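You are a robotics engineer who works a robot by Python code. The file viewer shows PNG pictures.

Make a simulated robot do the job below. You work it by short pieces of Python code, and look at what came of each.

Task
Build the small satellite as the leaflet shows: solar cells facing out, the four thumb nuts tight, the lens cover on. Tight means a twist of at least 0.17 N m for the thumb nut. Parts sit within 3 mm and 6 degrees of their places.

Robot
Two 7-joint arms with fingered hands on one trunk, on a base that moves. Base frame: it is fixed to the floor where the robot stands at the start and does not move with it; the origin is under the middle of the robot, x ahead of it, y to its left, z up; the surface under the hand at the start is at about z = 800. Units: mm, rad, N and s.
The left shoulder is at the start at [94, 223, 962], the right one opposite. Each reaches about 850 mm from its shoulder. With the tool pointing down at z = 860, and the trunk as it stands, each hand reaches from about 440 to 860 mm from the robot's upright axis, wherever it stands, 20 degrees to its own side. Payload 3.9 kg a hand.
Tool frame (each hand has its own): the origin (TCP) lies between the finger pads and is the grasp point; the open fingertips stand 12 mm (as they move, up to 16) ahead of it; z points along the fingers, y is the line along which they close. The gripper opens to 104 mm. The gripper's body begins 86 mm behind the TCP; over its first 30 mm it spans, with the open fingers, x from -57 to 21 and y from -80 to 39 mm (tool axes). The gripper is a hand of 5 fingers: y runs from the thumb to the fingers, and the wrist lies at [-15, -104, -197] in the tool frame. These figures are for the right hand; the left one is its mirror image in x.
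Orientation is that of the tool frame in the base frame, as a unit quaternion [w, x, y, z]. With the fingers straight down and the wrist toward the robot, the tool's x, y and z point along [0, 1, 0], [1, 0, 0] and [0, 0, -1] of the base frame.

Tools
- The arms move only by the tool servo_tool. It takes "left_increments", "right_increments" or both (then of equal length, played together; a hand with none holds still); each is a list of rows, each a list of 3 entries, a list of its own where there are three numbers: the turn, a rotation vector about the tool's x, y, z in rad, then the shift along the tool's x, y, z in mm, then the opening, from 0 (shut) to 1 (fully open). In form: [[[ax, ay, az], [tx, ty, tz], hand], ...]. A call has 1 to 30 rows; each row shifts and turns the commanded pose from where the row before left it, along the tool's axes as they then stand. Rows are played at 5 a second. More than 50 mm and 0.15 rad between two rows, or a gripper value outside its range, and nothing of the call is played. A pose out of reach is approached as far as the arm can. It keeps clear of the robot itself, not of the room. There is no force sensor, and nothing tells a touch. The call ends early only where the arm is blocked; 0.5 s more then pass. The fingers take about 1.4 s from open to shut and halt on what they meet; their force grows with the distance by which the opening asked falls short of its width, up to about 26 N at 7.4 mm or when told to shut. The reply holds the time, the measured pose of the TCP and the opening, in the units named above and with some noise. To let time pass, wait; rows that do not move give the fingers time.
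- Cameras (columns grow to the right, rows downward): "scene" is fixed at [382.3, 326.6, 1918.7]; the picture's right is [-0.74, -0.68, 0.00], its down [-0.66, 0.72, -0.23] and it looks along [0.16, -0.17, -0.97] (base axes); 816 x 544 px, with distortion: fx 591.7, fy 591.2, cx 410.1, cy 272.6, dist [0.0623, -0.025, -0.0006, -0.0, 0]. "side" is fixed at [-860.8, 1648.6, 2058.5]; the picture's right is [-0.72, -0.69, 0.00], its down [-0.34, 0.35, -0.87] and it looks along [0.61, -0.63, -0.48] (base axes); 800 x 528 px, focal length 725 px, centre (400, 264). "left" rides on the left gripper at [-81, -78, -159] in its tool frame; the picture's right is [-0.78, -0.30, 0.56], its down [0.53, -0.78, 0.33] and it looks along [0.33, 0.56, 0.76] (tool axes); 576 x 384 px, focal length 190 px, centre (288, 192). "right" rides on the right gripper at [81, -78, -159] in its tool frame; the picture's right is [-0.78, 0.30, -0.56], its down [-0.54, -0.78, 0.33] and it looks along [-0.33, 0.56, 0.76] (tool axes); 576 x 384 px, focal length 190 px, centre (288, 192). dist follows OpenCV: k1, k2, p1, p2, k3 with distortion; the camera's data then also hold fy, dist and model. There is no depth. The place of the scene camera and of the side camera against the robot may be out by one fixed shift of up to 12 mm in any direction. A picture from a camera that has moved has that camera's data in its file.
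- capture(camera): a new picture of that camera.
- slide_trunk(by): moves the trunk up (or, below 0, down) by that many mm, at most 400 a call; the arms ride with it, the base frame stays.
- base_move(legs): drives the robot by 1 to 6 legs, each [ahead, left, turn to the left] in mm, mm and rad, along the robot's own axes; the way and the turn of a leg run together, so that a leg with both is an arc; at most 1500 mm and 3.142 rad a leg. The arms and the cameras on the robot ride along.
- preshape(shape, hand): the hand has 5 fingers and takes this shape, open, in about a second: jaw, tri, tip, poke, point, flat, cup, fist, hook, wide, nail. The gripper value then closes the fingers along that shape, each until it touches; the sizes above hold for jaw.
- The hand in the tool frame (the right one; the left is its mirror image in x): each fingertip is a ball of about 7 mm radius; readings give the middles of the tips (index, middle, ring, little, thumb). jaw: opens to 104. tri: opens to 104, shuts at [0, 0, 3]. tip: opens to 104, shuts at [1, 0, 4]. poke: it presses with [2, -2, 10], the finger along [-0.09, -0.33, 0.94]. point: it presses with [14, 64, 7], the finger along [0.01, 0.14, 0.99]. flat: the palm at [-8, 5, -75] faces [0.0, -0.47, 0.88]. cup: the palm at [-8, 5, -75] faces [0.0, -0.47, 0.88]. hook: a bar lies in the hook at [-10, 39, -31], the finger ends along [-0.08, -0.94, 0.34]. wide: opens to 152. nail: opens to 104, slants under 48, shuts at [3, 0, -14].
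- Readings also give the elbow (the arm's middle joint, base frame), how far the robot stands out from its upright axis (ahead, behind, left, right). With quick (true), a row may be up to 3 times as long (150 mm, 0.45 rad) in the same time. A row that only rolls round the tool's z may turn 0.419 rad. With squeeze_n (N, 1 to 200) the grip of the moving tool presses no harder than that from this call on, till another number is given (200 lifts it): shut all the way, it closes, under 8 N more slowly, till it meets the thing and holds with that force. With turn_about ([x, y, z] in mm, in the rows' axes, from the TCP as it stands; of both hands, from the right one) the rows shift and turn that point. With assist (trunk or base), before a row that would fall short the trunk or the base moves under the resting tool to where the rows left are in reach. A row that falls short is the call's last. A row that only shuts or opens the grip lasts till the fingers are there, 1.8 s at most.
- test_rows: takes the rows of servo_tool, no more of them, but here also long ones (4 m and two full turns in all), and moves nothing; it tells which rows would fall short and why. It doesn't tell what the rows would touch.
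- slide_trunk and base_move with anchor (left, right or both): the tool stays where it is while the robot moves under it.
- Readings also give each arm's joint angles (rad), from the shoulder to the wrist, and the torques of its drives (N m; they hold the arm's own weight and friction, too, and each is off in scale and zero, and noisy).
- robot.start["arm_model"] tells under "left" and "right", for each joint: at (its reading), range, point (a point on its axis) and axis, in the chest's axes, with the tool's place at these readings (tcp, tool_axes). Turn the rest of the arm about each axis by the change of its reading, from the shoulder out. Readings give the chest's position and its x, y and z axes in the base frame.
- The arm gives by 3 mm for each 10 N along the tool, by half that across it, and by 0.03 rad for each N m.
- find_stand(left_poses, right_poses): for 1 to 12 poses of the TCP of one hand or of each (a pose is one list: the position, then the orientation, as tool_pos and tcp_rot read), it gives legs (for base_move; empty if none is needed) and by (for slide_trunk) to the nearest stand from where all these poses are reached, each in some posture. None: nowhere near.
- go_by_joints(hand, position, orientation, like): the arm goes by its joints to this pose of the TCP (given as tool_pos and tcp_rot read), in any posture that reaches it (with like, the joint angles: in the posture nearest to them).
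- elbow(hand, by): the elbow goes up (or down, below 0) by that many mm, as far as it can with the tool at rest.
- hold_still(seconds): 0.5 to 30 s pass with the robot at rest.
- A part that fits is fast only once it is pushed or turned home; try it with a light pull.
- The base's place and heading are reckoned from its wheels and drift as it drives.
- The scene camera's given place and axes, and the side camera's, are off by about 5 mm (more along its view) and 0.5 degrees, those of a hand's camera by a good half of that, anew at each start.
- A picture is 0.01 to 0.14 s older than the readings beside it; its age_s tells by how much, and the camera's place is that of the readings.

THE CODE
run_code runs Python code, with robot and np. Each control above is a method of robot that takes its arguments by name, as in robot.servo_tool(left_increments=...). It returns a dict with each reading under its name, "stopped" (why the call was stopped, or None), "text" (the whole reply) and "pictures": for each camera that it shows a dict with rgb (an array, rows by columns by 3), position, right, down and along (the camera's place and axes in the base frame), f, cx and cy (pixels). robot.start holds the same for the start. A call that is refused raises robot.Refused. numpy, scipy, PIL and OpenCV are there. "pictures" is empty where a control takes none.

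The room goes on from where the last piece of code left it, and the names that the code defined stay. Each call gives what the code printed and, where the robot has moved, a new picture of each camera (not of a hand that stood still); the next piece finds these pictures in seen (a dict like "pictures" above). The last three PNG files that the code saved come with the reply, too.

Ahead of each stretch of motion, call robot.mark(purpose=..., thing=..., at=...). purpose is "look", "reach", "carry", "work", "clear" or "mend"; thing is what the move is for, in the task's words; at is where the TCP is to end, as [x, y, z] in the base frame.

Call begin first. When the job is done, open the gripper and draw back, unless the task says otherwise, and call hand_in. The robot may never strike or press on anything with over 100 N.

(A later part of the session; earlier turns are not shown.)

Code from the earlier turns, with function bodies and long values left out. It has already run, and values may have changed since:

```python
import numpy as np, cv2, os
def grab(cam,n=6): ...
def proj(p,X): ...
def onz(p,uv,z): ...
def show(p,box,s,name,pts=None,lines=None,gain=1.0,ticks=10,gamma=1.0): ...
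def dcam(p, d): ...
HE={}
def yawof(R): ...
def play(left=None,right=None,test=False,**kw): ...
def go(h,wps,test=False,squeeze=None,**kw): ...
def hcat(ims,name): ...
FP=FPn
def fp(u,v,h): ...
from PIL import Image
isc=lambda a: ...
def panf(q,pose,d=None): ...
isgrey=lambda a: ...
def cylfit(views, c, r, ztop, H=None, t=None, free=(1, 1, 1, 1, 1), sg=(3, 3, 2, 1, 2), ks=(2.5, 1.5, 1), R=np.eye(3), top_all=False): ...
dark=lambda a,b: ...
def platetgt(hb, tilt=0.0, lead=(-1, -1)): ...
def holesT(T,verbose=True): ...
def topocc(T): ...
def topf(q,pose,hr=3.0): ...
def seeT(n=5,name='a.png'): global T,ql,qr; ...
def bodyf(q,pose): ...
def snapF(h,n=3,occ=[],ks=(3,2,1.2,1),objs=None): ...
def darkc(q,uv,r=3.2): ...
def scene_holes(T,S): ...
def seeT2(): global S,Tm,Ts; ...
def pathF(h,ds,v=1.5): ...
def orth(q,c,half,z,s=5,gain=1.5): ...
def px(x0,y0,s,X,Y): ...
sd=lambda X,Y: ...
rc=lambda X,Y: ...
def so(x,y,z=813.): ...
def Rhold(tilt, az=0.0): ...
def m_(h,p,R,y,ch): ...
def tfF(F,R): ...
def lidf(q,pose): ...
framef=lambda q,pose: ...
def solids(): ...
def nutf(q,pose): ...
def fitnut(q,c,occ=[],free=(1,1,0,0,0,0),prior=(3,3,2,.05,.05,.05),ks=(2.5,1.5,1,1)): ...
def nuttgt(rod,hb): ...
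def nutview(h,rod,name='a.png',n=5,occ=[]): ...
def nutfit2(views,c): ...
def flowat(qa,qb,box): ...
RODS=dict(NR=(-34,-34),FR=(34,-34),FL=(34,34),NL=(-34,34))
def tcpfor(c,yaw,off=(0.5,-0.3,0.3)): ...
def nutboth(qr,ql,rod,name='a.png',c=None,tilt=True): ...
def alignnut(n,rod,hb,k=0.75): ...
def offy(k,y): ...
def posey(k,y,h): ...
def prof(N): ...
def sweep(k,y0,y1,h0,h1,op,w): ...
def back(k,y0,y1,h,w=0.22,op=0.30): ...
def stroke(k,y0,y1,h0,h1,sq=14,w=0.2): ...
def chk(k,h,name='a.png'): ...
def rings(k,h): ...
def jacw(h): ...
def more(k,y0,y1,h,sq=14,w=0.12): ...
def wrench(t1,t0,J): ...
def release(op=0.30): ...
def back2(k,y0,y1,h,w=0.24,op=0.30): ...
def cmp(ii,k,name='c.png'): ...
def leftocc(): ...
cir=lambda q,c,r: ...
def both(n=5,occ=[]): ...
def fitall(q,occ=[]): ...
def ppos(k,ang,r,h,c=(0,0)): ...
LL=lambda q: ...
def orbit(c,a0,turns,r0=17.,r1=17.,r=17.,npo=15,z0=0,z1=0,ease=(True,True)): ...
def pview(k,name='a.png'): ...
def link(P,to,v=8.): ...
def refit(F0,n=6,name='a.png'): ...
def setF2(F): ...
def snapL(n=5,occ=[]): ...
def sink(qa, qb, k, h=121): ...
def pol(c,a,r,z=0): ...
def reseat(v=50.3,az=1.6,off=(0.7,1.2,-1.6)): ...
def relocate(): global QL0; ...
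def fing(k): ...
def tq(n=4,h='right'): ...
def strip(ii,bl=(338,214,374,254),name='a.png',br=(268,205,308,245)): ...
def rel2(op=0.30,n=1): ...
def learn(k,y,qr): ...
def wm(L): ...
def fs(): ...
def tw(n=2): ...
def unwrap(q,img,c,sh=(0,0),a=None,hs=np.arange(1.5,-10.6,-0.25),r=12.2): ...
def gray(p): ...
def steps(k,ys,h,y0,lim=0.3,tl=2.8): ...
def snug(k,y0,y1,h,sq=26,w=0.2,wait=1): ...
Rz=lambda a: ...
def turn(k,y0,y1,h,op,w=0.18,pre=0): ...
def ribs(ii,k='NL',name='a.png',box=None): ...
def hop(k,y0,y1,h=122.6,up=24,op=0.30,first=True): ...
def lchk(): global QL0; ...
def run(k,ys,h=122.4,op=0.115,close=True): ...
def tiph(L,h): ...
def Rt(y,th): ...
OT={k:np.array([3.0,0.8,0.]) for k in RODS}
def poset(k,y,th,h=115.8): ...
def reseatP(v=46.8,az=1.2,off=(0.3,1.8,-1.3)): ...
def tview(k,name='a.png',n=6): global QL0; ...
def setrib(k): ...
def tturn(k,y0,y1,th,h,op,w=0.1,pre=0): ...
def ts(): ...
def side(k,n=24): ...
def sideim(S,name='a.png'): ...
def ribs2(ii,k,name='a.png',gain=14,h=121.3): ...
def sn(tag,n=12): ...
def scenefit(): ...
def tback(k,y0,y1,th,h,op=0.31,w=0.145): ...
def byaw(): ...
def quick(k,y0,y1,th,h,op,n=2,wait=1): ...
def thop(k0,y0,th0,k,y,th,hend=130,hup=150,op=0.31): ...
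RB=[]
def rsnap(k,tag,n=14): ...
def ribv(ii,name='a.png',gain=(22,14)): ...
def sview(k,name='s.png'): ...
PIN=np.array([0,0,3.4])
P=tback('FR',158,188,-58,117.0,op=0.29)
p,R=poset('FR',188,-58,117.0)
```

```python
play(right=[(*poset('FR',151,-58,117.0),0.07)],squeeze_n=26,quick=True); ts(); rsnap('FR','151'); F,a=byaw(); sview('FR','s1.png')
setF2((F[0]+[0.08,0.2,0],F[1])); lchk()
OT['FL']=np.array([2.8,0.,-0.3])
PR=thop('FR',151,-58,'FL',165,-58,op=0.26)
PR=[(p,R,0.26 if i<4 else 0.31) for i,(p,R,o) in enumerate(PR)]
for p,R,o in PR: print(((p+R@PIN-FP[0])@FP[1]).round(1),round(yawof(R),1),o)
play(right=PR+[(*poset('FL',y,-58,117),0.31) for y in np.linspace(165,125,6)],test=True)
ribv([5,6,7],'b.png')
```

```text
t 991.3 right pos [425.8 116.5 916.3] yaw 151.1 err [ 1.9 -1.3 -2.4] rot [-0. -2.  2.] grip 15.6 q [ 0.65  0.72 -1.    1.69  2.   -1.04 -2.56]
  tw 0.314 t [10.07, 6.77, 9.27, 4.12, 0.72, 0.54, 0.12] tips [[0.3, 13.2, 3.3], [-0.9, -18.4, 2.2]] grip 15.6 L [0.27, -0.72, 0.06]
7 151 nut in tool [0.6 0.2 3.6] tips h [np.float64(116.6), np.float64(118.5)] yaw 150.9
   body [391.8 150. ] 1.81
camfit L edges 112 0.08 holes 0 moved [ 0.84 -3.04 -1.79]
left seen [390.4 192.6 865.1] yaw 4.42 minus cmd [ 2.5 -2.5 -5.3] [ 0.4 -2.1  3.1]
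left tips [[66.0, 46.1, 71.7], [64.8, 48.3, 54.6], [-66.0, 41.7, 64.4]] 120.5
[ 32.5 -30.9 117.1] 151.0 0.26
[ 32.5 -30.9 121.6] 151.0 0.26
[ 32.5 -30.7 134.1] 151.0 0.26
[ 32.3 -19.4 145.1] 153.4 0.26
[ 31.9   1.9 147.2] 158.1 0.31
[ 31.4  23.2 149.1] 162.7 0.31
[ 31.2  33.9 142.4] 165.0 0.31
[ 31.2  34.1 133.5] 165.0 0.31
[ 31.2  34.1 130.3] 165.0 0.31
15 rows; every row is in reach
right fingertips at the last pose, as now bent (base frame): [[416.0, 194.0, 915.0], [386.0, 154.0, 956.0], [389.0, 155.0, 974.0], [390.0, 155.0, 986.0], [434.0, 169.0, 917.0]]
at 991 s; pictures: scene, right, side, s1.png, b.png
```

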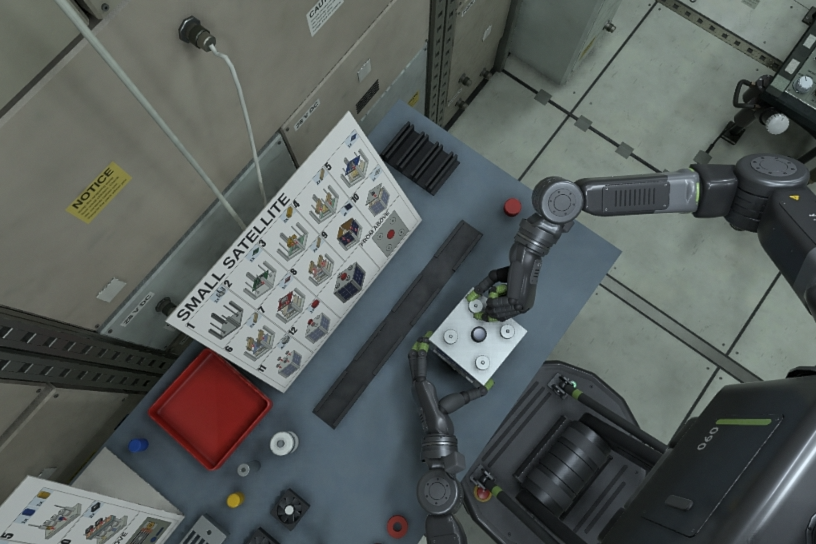

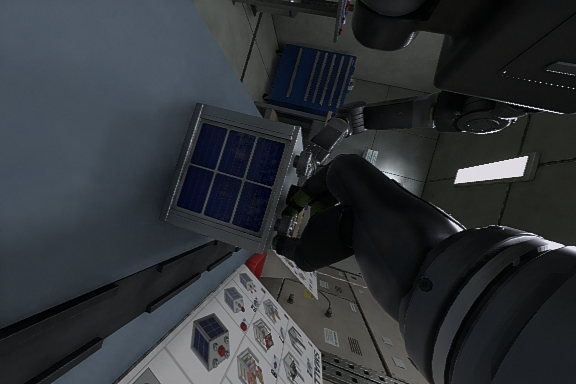

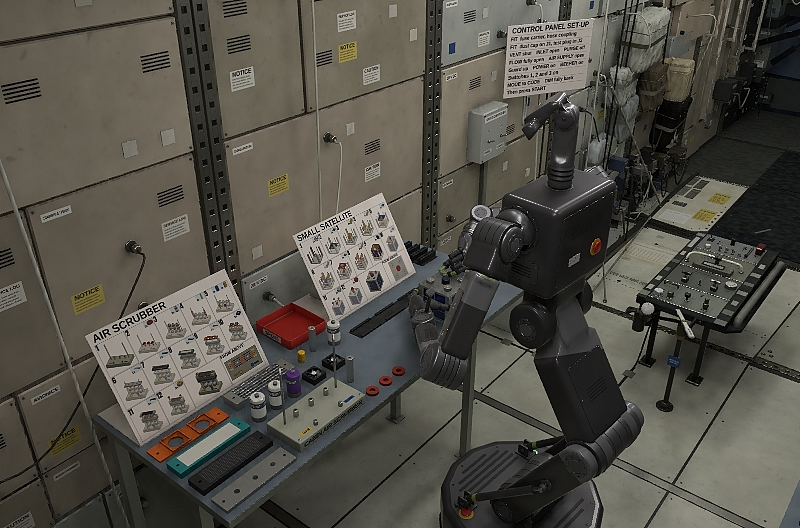

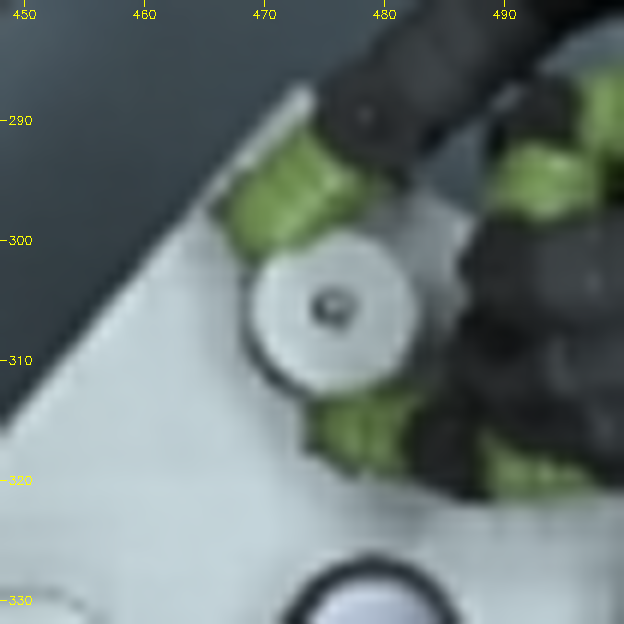

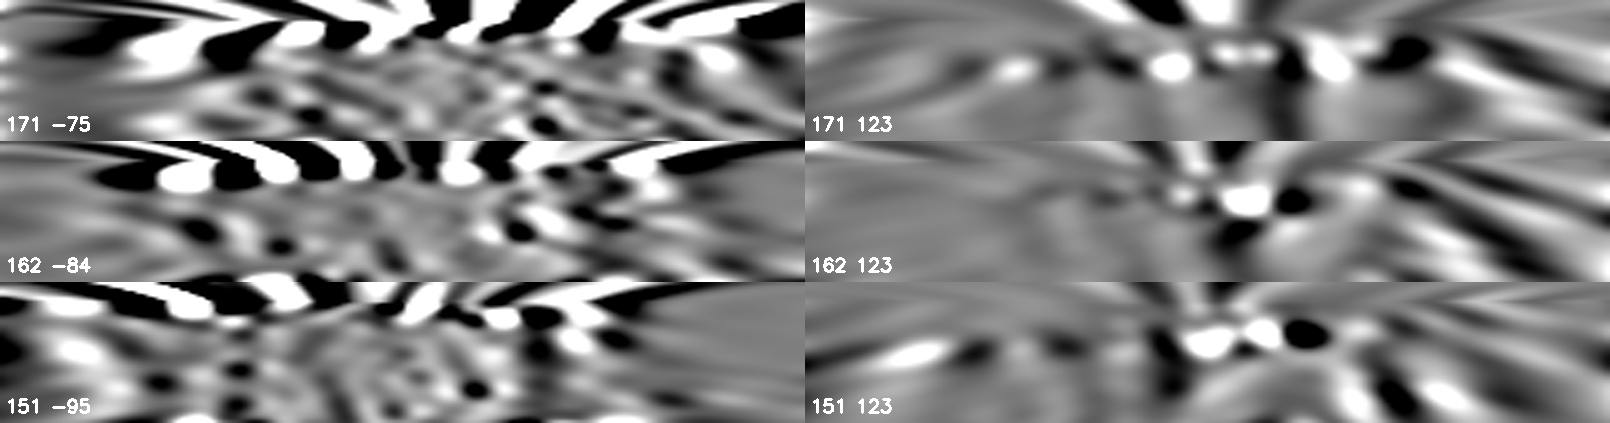

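```python
from scipy.ndimage import median_filter, minimum_filter
def raycyl(q,uv,c,r):
    o=np.array(q['position']); P=onz(q,np.array([uv],float),o[2]+(1 if 0 else 0)+0) if 0 else None
    d=np.array(q['along'])+np.array(q['right'])*(uv[0]-q['cx'])/q['f']+np.array(q['down'])*(uv[1]-q['cy'])/q['f']
    oo=o[:2]-c[:2]; A=d[:2]@d[:2]; B=oo@d[:2]; C=oo@oo-r*r; D=B*B-A*C
    if D<0: return None
    t=(-B-np.sqrt(D))/A; return o+t*d
def dots(i,cam=2,du=(-0.2,-0.4),r=11.6,thr=2.0,hh=(112.3,120.3)):
    k,tag,qr,ql,F,st=RB[i]; q=RB[i][cam]; c=F[0]+F[1]@np.array([RODS[k][0]+du[0],RODS[k][1]+du[1],116.4]); g=gray(q); m=median_filter(g,3); d=m-g
    u=proj(q,c[None])[0].astype(int); out=[]; e=np.array(q['position'])-c; a0=np.degrees(np.arctan2(e[1],e[0]))
    for y in range(u[1]-18,u[1]+19):
        for x in range(u[0]-18,u[0]+19):
            if d[y,x]>thr and g[y,x]<=g[y-1:y+2,x-1:x+2].min():
                P=raycyl(q,(x,y),c,r)
                if P is None: continue
                h=P[2]-F[0][2]; a=np.degrees(np.arctan2(P[1]-c[1],P[0]-c[0])); da=(a-a0+180)%360-180
                if hh[0]<h<hh[1] and abs(da)<48: out.append((round(float(a0+da-np.degrees(np.arctan2(F[1][1,0],F[1][0,0]))),1),round(float(h),1),round(float(d[y,x]),1)))
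    out.sort(); z=sum(w*np.exp(1j*np.radians(a*20)) for a,h,w in out) if out else 0
    print(i,tag,'view %.0f'%a0,'phase %.1f coh %.2f'%(np.degrees(np.angle(z))/20%18,abs(z)/max(1e-6,sum(o[2] for o in out))),out); return out
for i in range(8): dots(i)
print(proj(RB[0][2],fp(34,-34,116)[None]),raycyl(RB[0][2],proj(RB[0][2],fp(34,-34,116)[None])[0],fp(34,-34,116),0.5),fp(34,-34,116))
def nz(i,cam=2,s=14,n=15):
    k,tag,qr,ql,F,st=RB[i]; q=RB[i][cam]; c=F[0]+F[1]@np.array([RODS[k][0],RODS[k][1],116.4]); u=proj(q,c[None])[0].round().astype(int); g=gray(q)[u[1]-n:u[1]+n+1,u[0]-n+3:u[0]+n-2]; m=np.median(g[n-4:n+5,n-6:n+1])
    im=np.clip(128+(g-m)*200/m,0,255).astype(np.uint8); im=cv2.resize(im,None,fx=s,fy=s,interpolation=cv2.INTER_NEAREST); cv2.putText(im,tag,(5,20),0,0.7,255,2); return im
Image.fromarray(np.vstack([np.hstack([nz(i) for i in r]) for r in((0,1,2,3),(4,5,6,7))])).save('a.png')
```

```text
0 open190 view -56 phase 6.4 coh 0.52 [(-101.0, 115.9, 8.9), (-94.4, 119.4, 6.4), (-65.3, 115.1, 4.3), (-62.5, 113.3, 17.5), (-61.9, 119.4, 5.6), (-53.5, 113.8, 2.2), (-47.0, 119.3, 7.9), (-31.6, 113.0, 16.2), (-31.3, 116.1, 10.2), (-31.1, 119.1, 11.2), (-18.2, 118.6, 6.5)]
1 closed190 view -56 phase 12.0 coh 0.08 [(-95.7, 119.3, 9.2), (-83.2, 119.1, 7.1), (-64.7, 117.2, 3.1), (-58.5, 119.6, 4.7), (-38.9, 119.8, 10.5), (-32.9, 113.0, 5.9), (-32.7, 116.0, 8.8), (-25.5, 118.4, 2.9)]
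2 158 view -88 phase 8.6 coh 0.51 [(-135.5, 118.4, 7.5), (-117.4, 112.4, 7.4), (-113.6, 116.7, 2.0), (-80.4, 117.8, 2.9), (-68.5, 113.4, 9.5), (-59.8, 117.8, 6.7)]
3 open188 view -58 phase 3.9 coh 0.18 [(-87.5, 114.1, 2.4), (-85.1, 119.4, 9.6), (-80.5, 116.6, 12.9), (-73.9, 119.1, 3.6), (-62.3, 114.7, 2.0), (-55.0, 113.2, 2.1), (-54.4, 119.3, 7.4), (-34.0, 119.4, 8.7), (-25.6, 114.6, 2.8)]
4 closed188 view -58 phase 9.2 coh 0.63 [(-99.4, 116.7, 3.2), (-81.2, 119.8, 5.1), (-80.6, 112.7, 8.1), (-80.2, 115.8, 11.4), (-65.9, 119.8, 11.5), (-62.2, 114.0, 2.8), (-61.8, 117.0, 2.0), (-55.7, 119.4, 2.9), (-45.5, 116.0, 2.3), (-34.1, 118.6, 3.7), (-25.5, 116.9, 3.9), (-23.4, 119.0, 7.3)]
5 171 view -75 phase 9.6 coh 0.23 [(-115.5, 113.4, 9.2), (-112.7, 118.7, 6.9), (-95.7, 118.8, 6.1), (-85.1, 118.4, 5.4), (-76.8, 112.9, 2.3), (-76.1, 119.0, 2.8), (-66.4, 112.5, 13.0), (-66.1, 115.6, 9.4), (-56.5, 119.1, 11.7), (-47.1, 113.5, 7.0), (-39.5, 115.8, 3.3)]
6 162 view -84 phase 3.0 coh 0.37 [(-132.6, 119.5, 13.3), (-121.1, 114.0, 8.6), (-96.6, 112.5, 5.3), (-70.9, 115.2, 14.9), (-70.7, 118.2, 3.6), (-51.0, 113.1, 4.6), (-50.8, 116.1, 8.1), (-50.6, 119.2, 9.4)]
7 151 view -95 phase 13.2 coh 0.33 [(-129.3, 112.6, 8.8), (-129.0, 115.7, 9.0), (-128.7, 118.8, 5.4), (-112.3, 118.9, 2.6), (-111.0, 114.9, 2.4), (-98.8, 119.7, 4.0), (-91.6, 115.1, 3.4), (-79.5, 113.8, 12.1), (-79.2, 119.9, 6.2), (-67.8, 119.5, 10.8), (-62.5, 116.7, 4.1), (-52.4, 118.0, 4.8)]
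[[285.04686983 222.80763479]] [427.1733349  116.86286885 915.86431418] [426.89205108 117.27624448 915.81485592]
at 991 s; pictures: a.png
```

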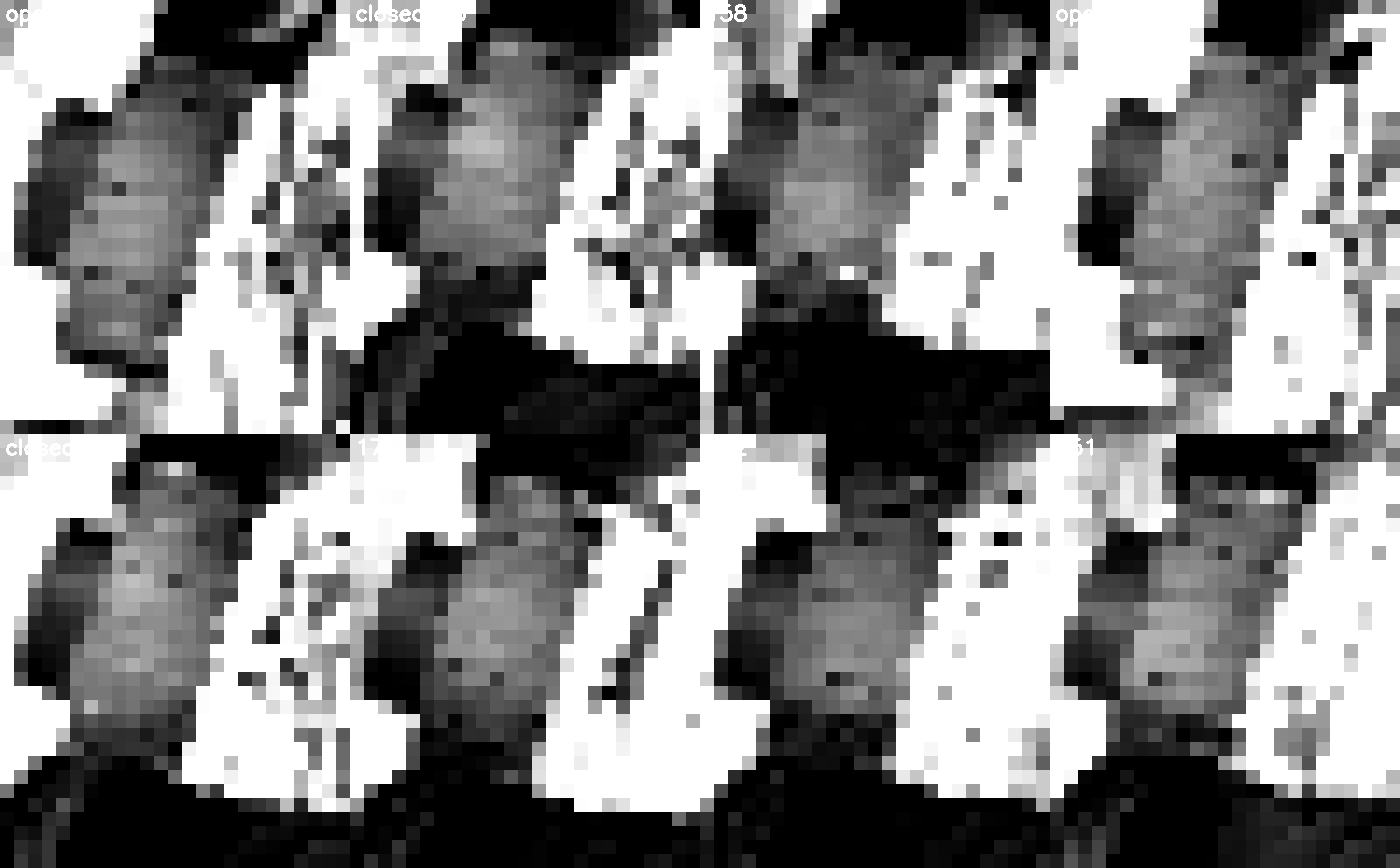

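```python
def dots(i,cam=2,du=(-0.2,-0.4),r=12.0,thr=2.5,hh=(112.3,118.4)):
    k,tag,qr,ql,F,st=RB[i]; q=RB[i][cam]; c=F[0]+F[1]@np.array([RODS[k][0]+du[0],RODS[k][1]+du[1],116.4]); g=gray(q); m=median_filter(g,3); d=m-g
    u=proj(q,c[None])[0].astype(int); out=[]; e=np.array(q['position'])-c; by=np.degrees(np.arctan2(F[1][1,0],F[1][0,0])); a0=np.degrees(np.arctan2(e[1],e[0]))
    for y in range(u[1]-22,u[1]+23):
        for x in range(u[0]-22,u[0]+23):
            if d[y,x]>thr and g[y,x]<=g[y-1:y+2,x-1:x+2].min():
                P=raycyl(q,(x,y),c,r)
                if P is None: continue
                h=P[2]-F[0][2]; a=np.degrees(np.arctan2(P[1]-c[1],P[0]-c[0])); da=(a-a0+180)%360-180
                if hh[0]<h<hh[1] and abs(da)<45: out.append((round(da),round(float((a0+da-by)%18),1),round(float(d[y,x]))))
    out.sort(); print(i,tag,'view %.0f'%a0,'(off-view, phase, strength)',out); return out
play(right=[(*poset('FR',139,-58,116.8),0.07)],squeeze_n=26,quick=True); ts(); rsnap('FR','139'); byaw(); sview('FR','s2.png')
for i in range(9): dots(i)
hcat([np.array(Image.open(f)) for f in('s1.png','s2.png')],'s.png')
Image.fromarray(np.hstack([nz(i) for i in (5,6,7,8)])).save('a.png')
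```

```text
t 991.9 right pos [425.5 115.8 917.7] yaw 138.9 err [ 3.1  0.7 -0.8] rot [ 5. -2. -2.] grip 15.2 q [ 0.59  0.79 -1.03  1.84  1.89 -0.77 -2.39]
  tw 0.261 t [6.97, 10.23, 6.97, 3.83, 0.51, -0.26, 0.24] tips [[0.8, 13.8, 3.8], [0.3, -15.2, 1.5]] grip 15.2 L [0.38, 0.52, 0.17]
8 139 nut in tool [ 2.6  1.6 -1.5] tips h [np.float64(115.1), np.float64(116.6)] yaw 138.8
   body [388.8 146.9] 0.91
0 open190 view -56 (off-view, phase, strength) [(-40, 8.8, 9), (-6, 6.9, 4), (-3, 9.6, 18), (26, 3.4, 16), (27, 3.6, 10)]
1 closed190 view -56 (off-view, phase, strength) [(-6, 7.5, 3), (25, 2.1, 6), (25, 2.3, 9)]
2 158 view -88 (off-view, phase, strength) [(-26, 9.6, 7), (10, 9.2, 3), (22, 2.6, 9), (30, 11.0, 7)]
3 open188 view -58 (off-view, phase, strength) [(-19, 10.2, 13), (34, 9.0, 3)]
4 closed188 view -58 (off-view, phase, strength) [(-37, 10.3, 3), (-19, 10.1, 8), (-19, 10.5, 11), (-1, 9.9, 3), (34, 9.0, 4)]
5 171 view -75 (off-view, phase, strength) [(-36, 12.1, 9), (11, 5.2, 13), (11, 5.5, 9), (29, 5.7, 7), (37, 12.9, 3)]
6 162 view -84 (off-view, phase, strength) [(-33, 6.3, 9), (-9, 11.8, 5), (15, 0.5, 15), (16, 0.7, 4), (34, 1.5, 5), (35, 1.7, 8)]
7 151 view -95 (off-view, phase, strength) [(-30, 15.9, 9), (-30, 16.2, 9), (6, 16.2, 3), (18, 9.8, 12), (34, 8.0, 4), (43, 17.5, 5)]
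8 139 view -106 (off-view, phase, strength) [(-40, 13.5, 9), (-4, 13.9, 4), (8, 7.6, 6), (14, 14.3, 5), (35, 16.8, 3)]
at 992 s; pictures: scene, right, side, s2.png, s.png, a.png
```

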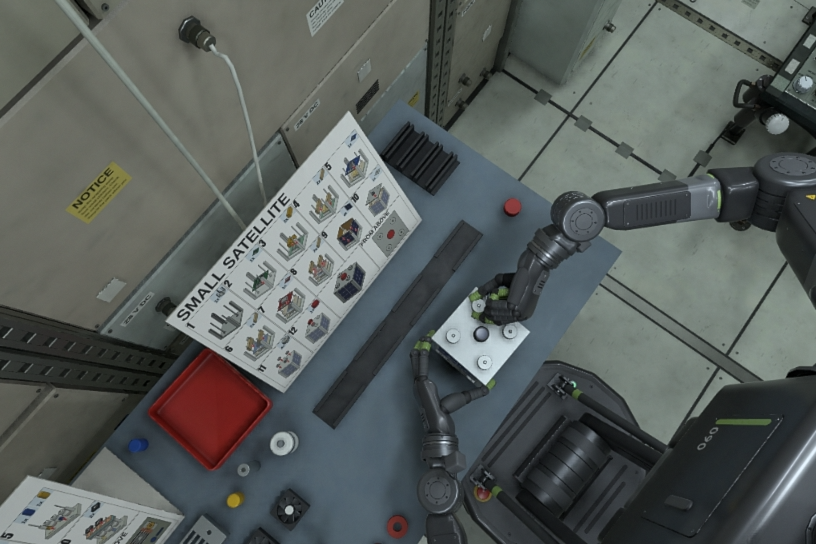

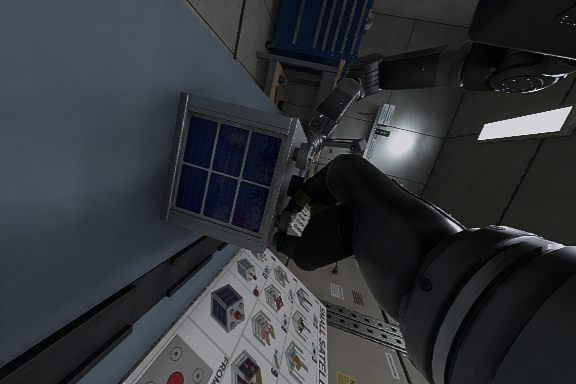

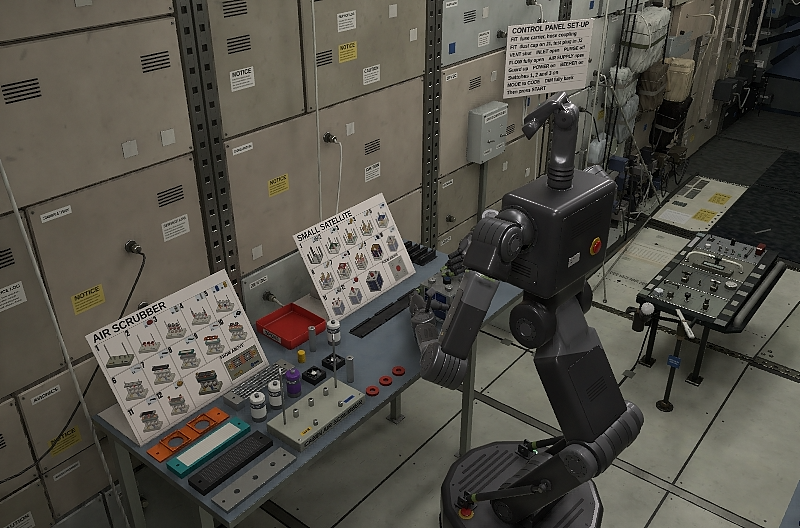

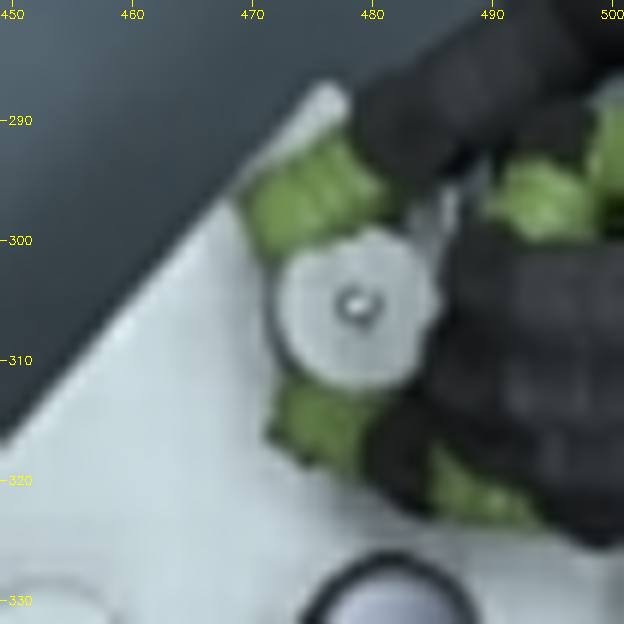

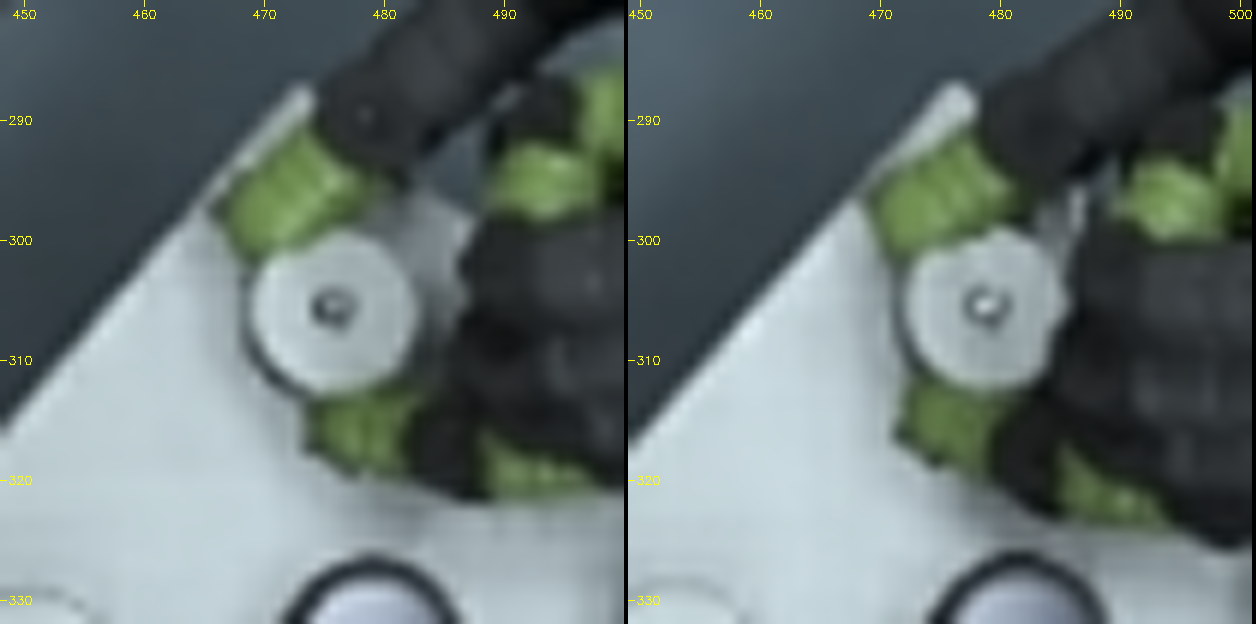

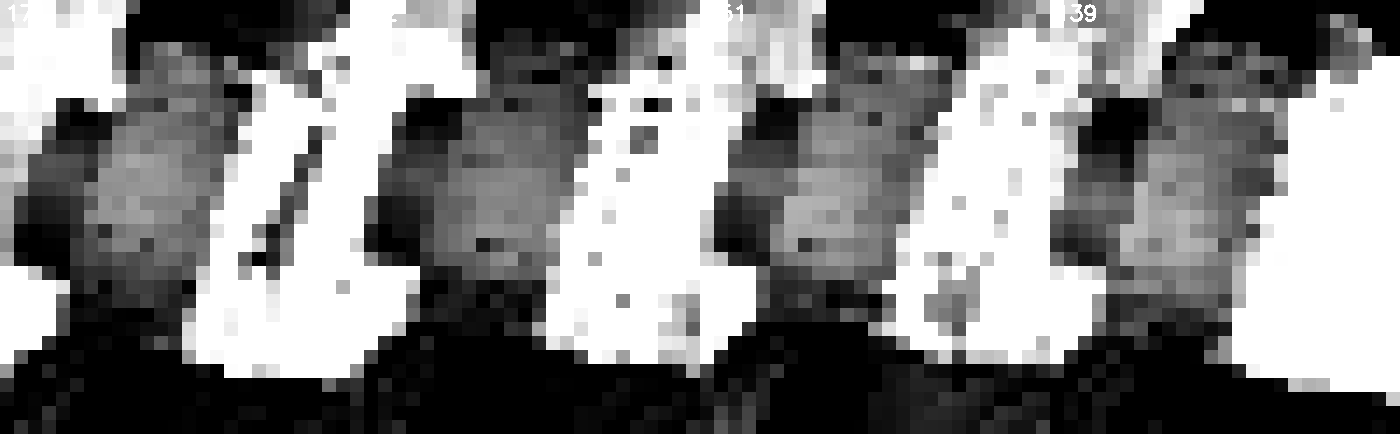

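```python
F,a=byaw(); setF2((F[0]+[0.08,0.2,0]+np.array([0.7,0.7,0]),F[1]))
robot.mark(purpose='reach',thing='thumb nut',at=poset('FL',168,-58,117)[0].round().tolist())
PR=thop('FR',139,-58,'FL',168,-58,op=0.25,hend=131)
PR=[PR[0]]+[(p,R,0.25 if i<3 else 0.31) for i,(p,R,o) in enumerate(PR)]
play(right=PR,squeeze_n=26)
relocate(); ts(); qr,ql=tview('FL')
```

```text
body [388.8 146.9] 0.91
t 996.1 right pos [422.3 178.1 929.9] yaw 167.7 err [ 2.6 -1.4 -3. ] rot [-1. -7. -5.] grip 34.4 q [ 0.82  0.49 -1.09  1.49  2.03 -1.27 -2.65]
p [388.94 147.56 799.81] yaw 1.05 pitch 0.00 roll 0.00 n,med [(251, 0.08)] sd [0.07 0.06 0.  ] [0.   0.   0.08] 
camfit L edges 107 0.11 holes 0 moved [ 0.44 -2.04 -1.61]
left seen [388.1 192.4 866.6] yaw 3.92 minus cmd [ 0.2 -2.7 -3.9] [ 1.8 -4.5 -5.6]
[[65.1, 48.0, 72.9], [64.5, 51.3, 56.5], [65.1, 57.5, 41.0], [60.4, 79.3, 30.8], [-65.3, 44.1, 65.7]] [5.14, 5.25, 4.86, 5.93, 0.34, 0.58, 0.17]
  tw 0.289 t [11.73, 0.93, 7.53, 4.18, 1.02, 0.19, 0.11] tips [[0.0, 23.3, 2.9], [0.3, -23.2, 2.6]] grip 34.4 L [0.34, 0.58, 0.17]
camfit R edges 257 0.25 holes 0 moved [-0.53 -1.04  2.12]
right seen [422.4 177.7 932.5] yaw 167.19 minus cmd [ 2.7 -1.7 -0.4] [ -4.  -15.3 -14.2]
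camfit L edges 106 0.1 holes 0 moved [-0.   -0.42 -0.19]
left seen [388.2 192.1 866.3] yaw 3.96 minus cmd [ 0.2 -3.  -4.1] [ 2.1 -4.4 -5. ]
tips rel nut [[-21.5, 3.7, 130.8], [23.5, -7.8, 131.4]] nut in tool [12.2  1.8 12.3]
at 996 s; pictures: scene, right, side, a.png
```

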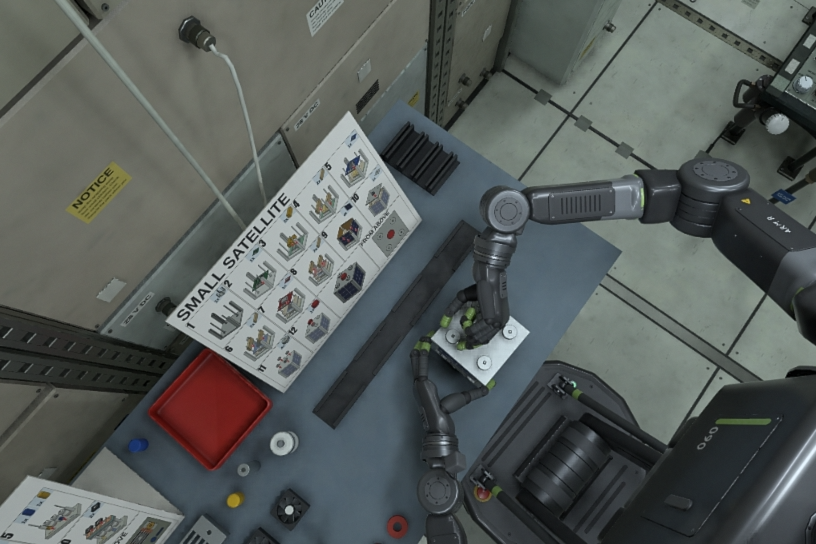

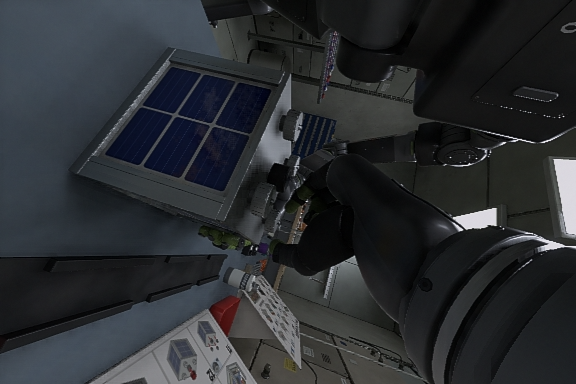

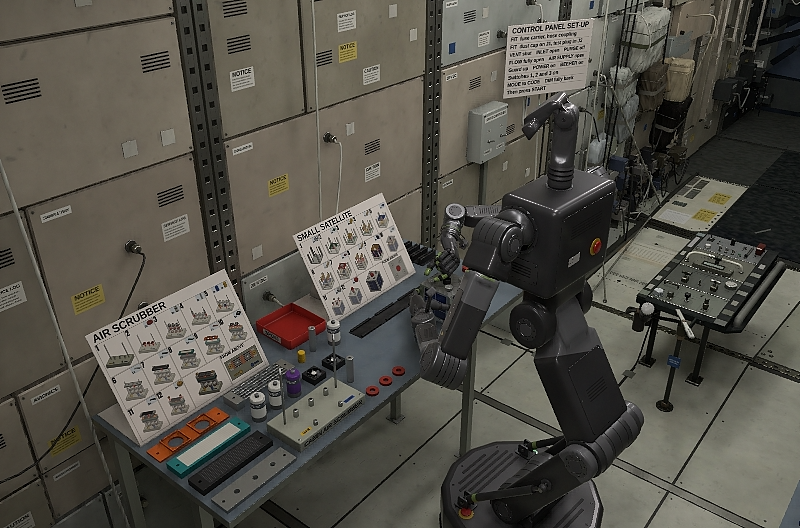

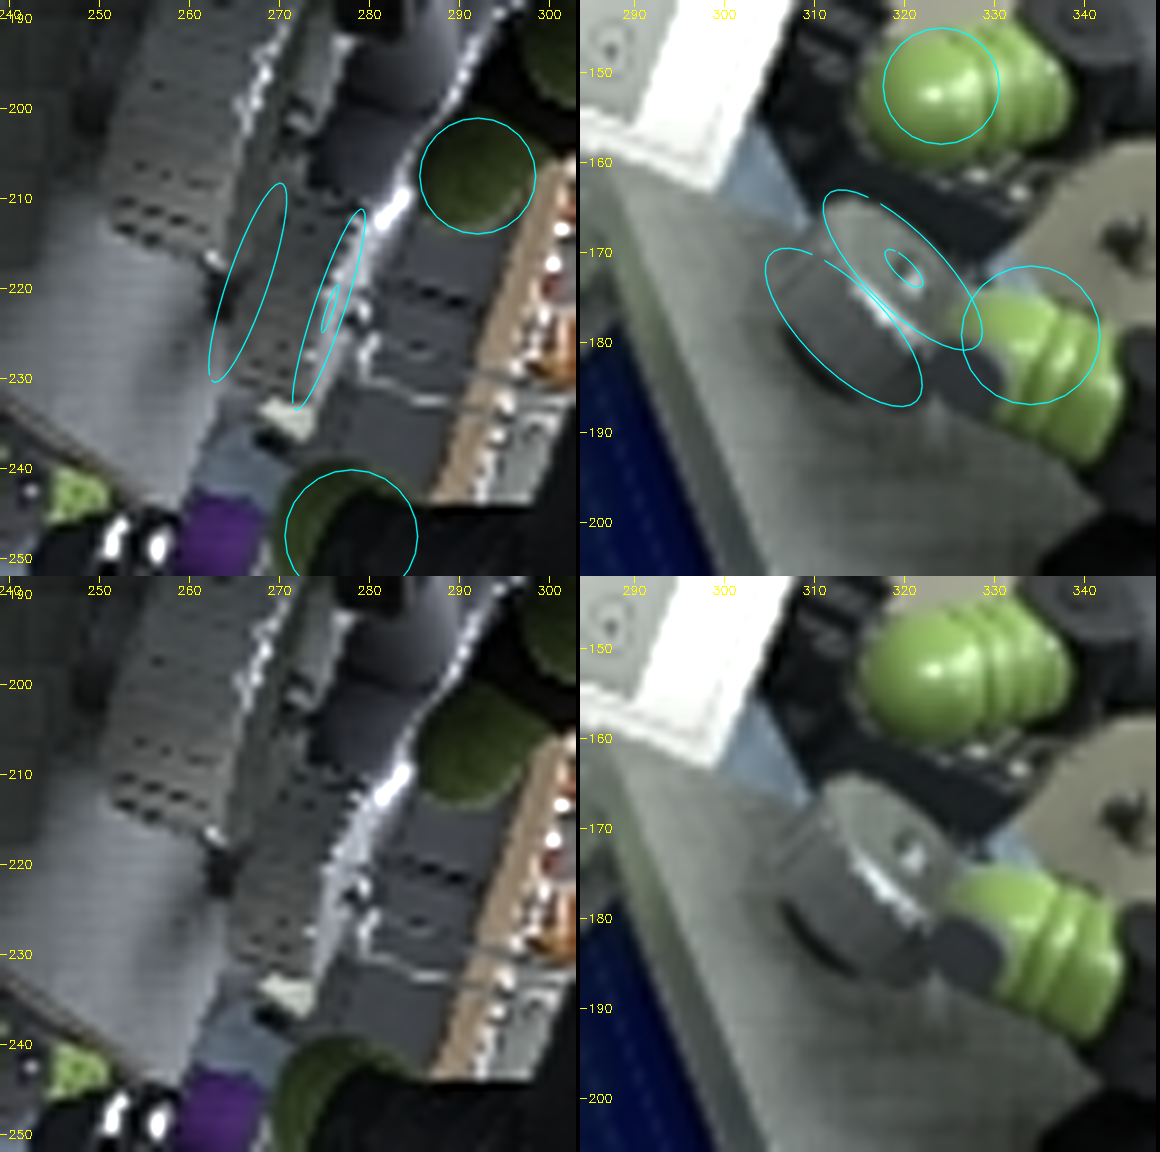

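```python
OT['FL']=np.array([3.0,-1.4,0.]); PIN=np.array([0,0,3.4])
go('right',[(*poset('FL',168,-58,117.0),0.31,6)],w=0.1)
ts(); rsnap('FL','open168'); qr,QLN=tview('FL'); sview('FL'); dots(len(RB)-1); dots(len(RB)-1,3)
```

```text
t 997.2 right pos [421.7 179.3 916.7] yaw 167.7 err [ 2.9 -1.7 -1.9] rot [-1. -7. -5.] grip 34.4 q [ 0.8   0.48 -1.1   1.46  2.02 -1.27 -2.68]
  tw 0.231 t [11.09, 0.69, 7.36, 4.67, 1.02, 0.13, 0.06] tips [[0.0, 23.3, 2.9], [0.3, -23.2, 2.6]] grip 34.4 L [0.34, 0.5, 0.14]
9 open168 nut in tool [0.  1.1 3.8] tips h [np.float64(116.5), np.float64(117.1)] yaw 167.0
camfit R edges 227 0.22 holes 0 moved [-1.26 -0.61  1.7 ]
right seen [422.1 178.6 918.2] yaw 166.96 minus cmd [ 3.3 -2.4 -0.4] [ -5.2 -15.1 -18.2]
camfit L edges 109 0.09 holes 0 moved [ 0.08 -0.58 -0.37]
left seen [388.2 191.8 866.2] yaw 3.96 minus cmd [ 0.3 -3.2 -4.2] [ 1.6 -4.1 -5. ]
tips rel nut [[-21.7, 4.7, 116.4], [23.3, -7.0, 117.1]] nut in tool [0.5 1.1 4.1]
9 open168 view -79 (off-view, phase, strength) [(-22, 6.1, 34), (-10, 0.3, 4), (-2, 7.5, 10), (40, 13.6, 6)]
9 open168 view 132 (off-view, phase, strength) [(3, 7.8, 5), (39, 8.0, 15)]
at 997 s; pictures: scene, right, side, a.png, s.png
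```

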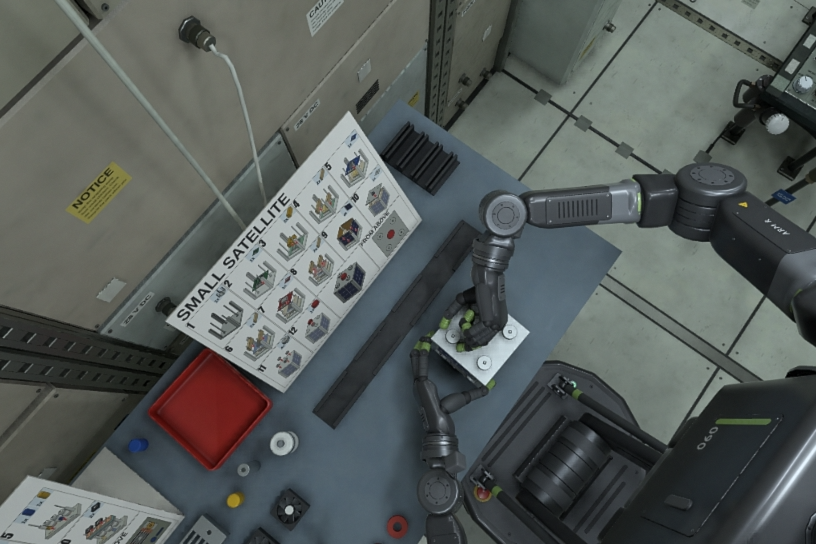

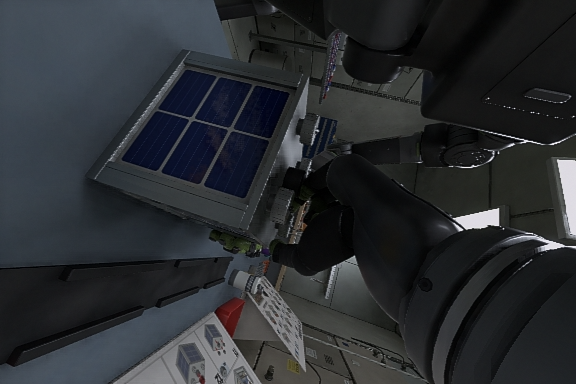

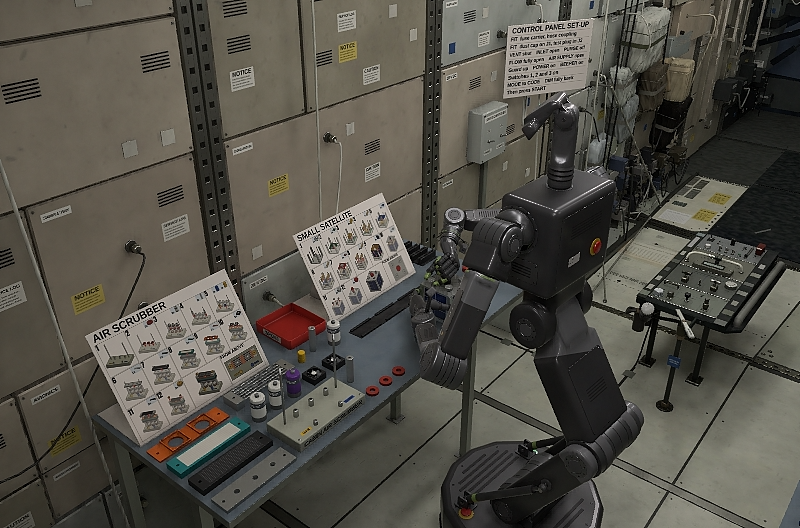

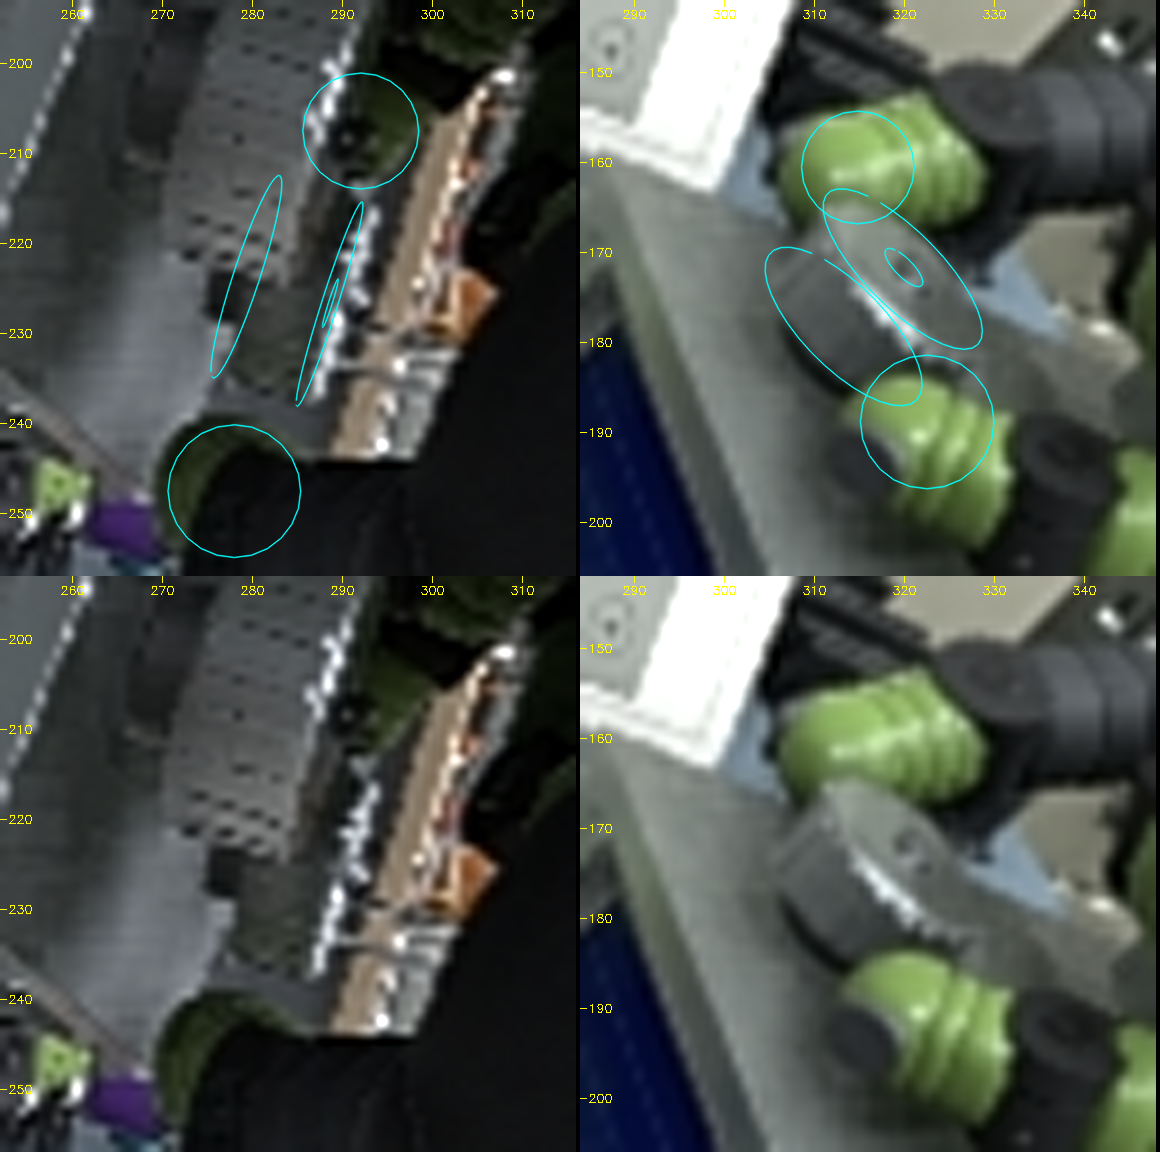

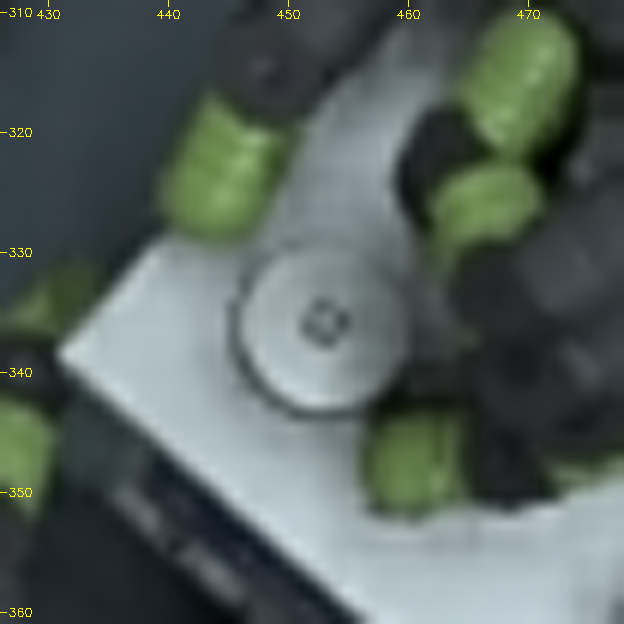

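```python
robot.mark(purpose='work',thing='thumb nut',at=poset('FL',125,-58,117)[0].round().tolist())
SV=[]
def meas1(k,tag):
    ts(); F,a=byaw(); global FP; FPs=FP; FP=(F[0]+[0.08,0.2,0],F[1]); rsnap(k,tag); FP=FPs
    dots(len(RB)-1); dots(len(RB)-1,3); sview(k,'/tmp/s_.png'); SV.append(np.array(Image.open('/tmp/s_.png')))
def stroke(k,y,th=-58,h=117.,op=0.07,n=1,y0=None):
    ys=[y] if n==1 else [y0+(y-y0)*(i+1)/n for i in range(n)]
    play(right=[(*poset(k,yy,th,h),op) for yy in ys],squeeze_n=26,quick=True); meas1(k,'%d'%y)
p,R=poset('FL',168,-58,117.0)
play(right=[(p,R,0.07),(p,R,0.07)],squeeze_n=26); meas1('FL','c168')
stroke('FL',155); stroke('FL',143)
hcat(SV[-3:],'s.png'); ribv(list(range(9,len(RB))),'b.png')
hcat([np.vstack([show(RB[i][3],(302,160,332,190),12,None,gain=1.3),show(RB[i][2],(270,208,300,238),12,None,gain=2.2)]) for i in range(9,len(RB))],'a.png')
```

```text
t 998.7 right pos [422.  180.5 917.6] yaw 167.4 err [ 3.2 -0.5 -1. ] rot [ -4.  -2. -11.] grip 14.6 q [ 0.8   0.48 -1.1   1.46  2.02 -1.27 -2.66]
  tw 0.026 t [10.14, 2.28, 5.84, 4.09, 0.6, -0.39, 0.0] tips [[1.6, 19.2, 5.0], [0.0, -18.0, 4.3]] grip 14.6 L [0.36, 0.53, 0.14]
   body [389.  147.8] 1.15
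10 c168 nut in tool [1.1 1.4 4.1] tips h [np.float64(115.1), np.float64(117.3)] yaw 166.6
10 c168 view -79 (off-view, phase, strength) [(-45, 0.8, 6), (5, 14.8, 5), (31, 4.8, 4), (42, 15.9, 6)]
10 c168 view 132 (off-view, phase, strength) [(-40, 1.1, 6), (-20, 2.8, 3), (3, 8.3, 6), (16, 3.6, 7), (39, 8.3, 23)]
t 999.5 right pos [420.8 179.7 919.4] yaw 154.5 err [ 2.6 -1.5  0.8] rot [-1. -1. -8.] grip 11.6 q [ 0.72  0.57 -1.08  1.65  1.93 -1.02 -2.49]
  tw 0.154 t [7.88, 3.4, 4.13, 3.61, 0.12, -0.22, 0.17] tips [[1.7, 13.1, 4.0], [-0.6, -11.9, 2.1]] grip 11.6 L [0.34, 0.5, 0.13]
   body [388.9 148.4] 1.20
11 155 nut in tool [1.4 1.1 4.4] tips h [np.float64(116.2), np.float64(119.4)] yaw 154.4
11 155 view -92 (off-view, phase, strength) [(-28, 5.6, 3), (-26, 6.9, 5), (-6, 9.0, 3), (8, 5.3, 4), (14, 11.0, 13), (28, 7.0, 6)]
11 155 view 132 (off-view, phase, strength) [(-35, 6.7, 5), (-9, 14.1, 5)]
t 1000.4 right pos [420.5 179.  917.4] yaw 142.9 err [ 2.8 -2.5 -1.2] rot [ 2.  1. -2.] grip 13.3 q [ 0.67  0.64 -1.11  1.8   1.79 -0.77 -2.28]
  tw 0.168 t [8.07, 0.92, 5.37, 3.26, 0.13, 0.64, 0.03] tips [[1.7, 13.1, 4.0], [-0.9, -13.4, 2.7]] grip 13.3 L [0.33, -1.05, 0.01]
   body [389.8 149.4] 1.12
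12 143 nut in tool [-1.1  0.   7.1] tips h [np.float64(115.6), np.float64(118.6)] yaw 142.5
12 143 view -104 (off-view, phase, strength) [(-45, 11.8, 8), (-24, 14.5, 6), (-13, 7.4, 3), (0, 2.7, 3), (15, 17.3, 4), (22, 6.7, 11), (34, 0.5, 6)]
12 143 view 133 (off-view, phase, strength) [(-8, 15.7, 5), (2, 7.6, 4), (29, 16.8, 20)]
at 1000 s; pictures: scene, right, left, side, s.png, b.png, a.png
```

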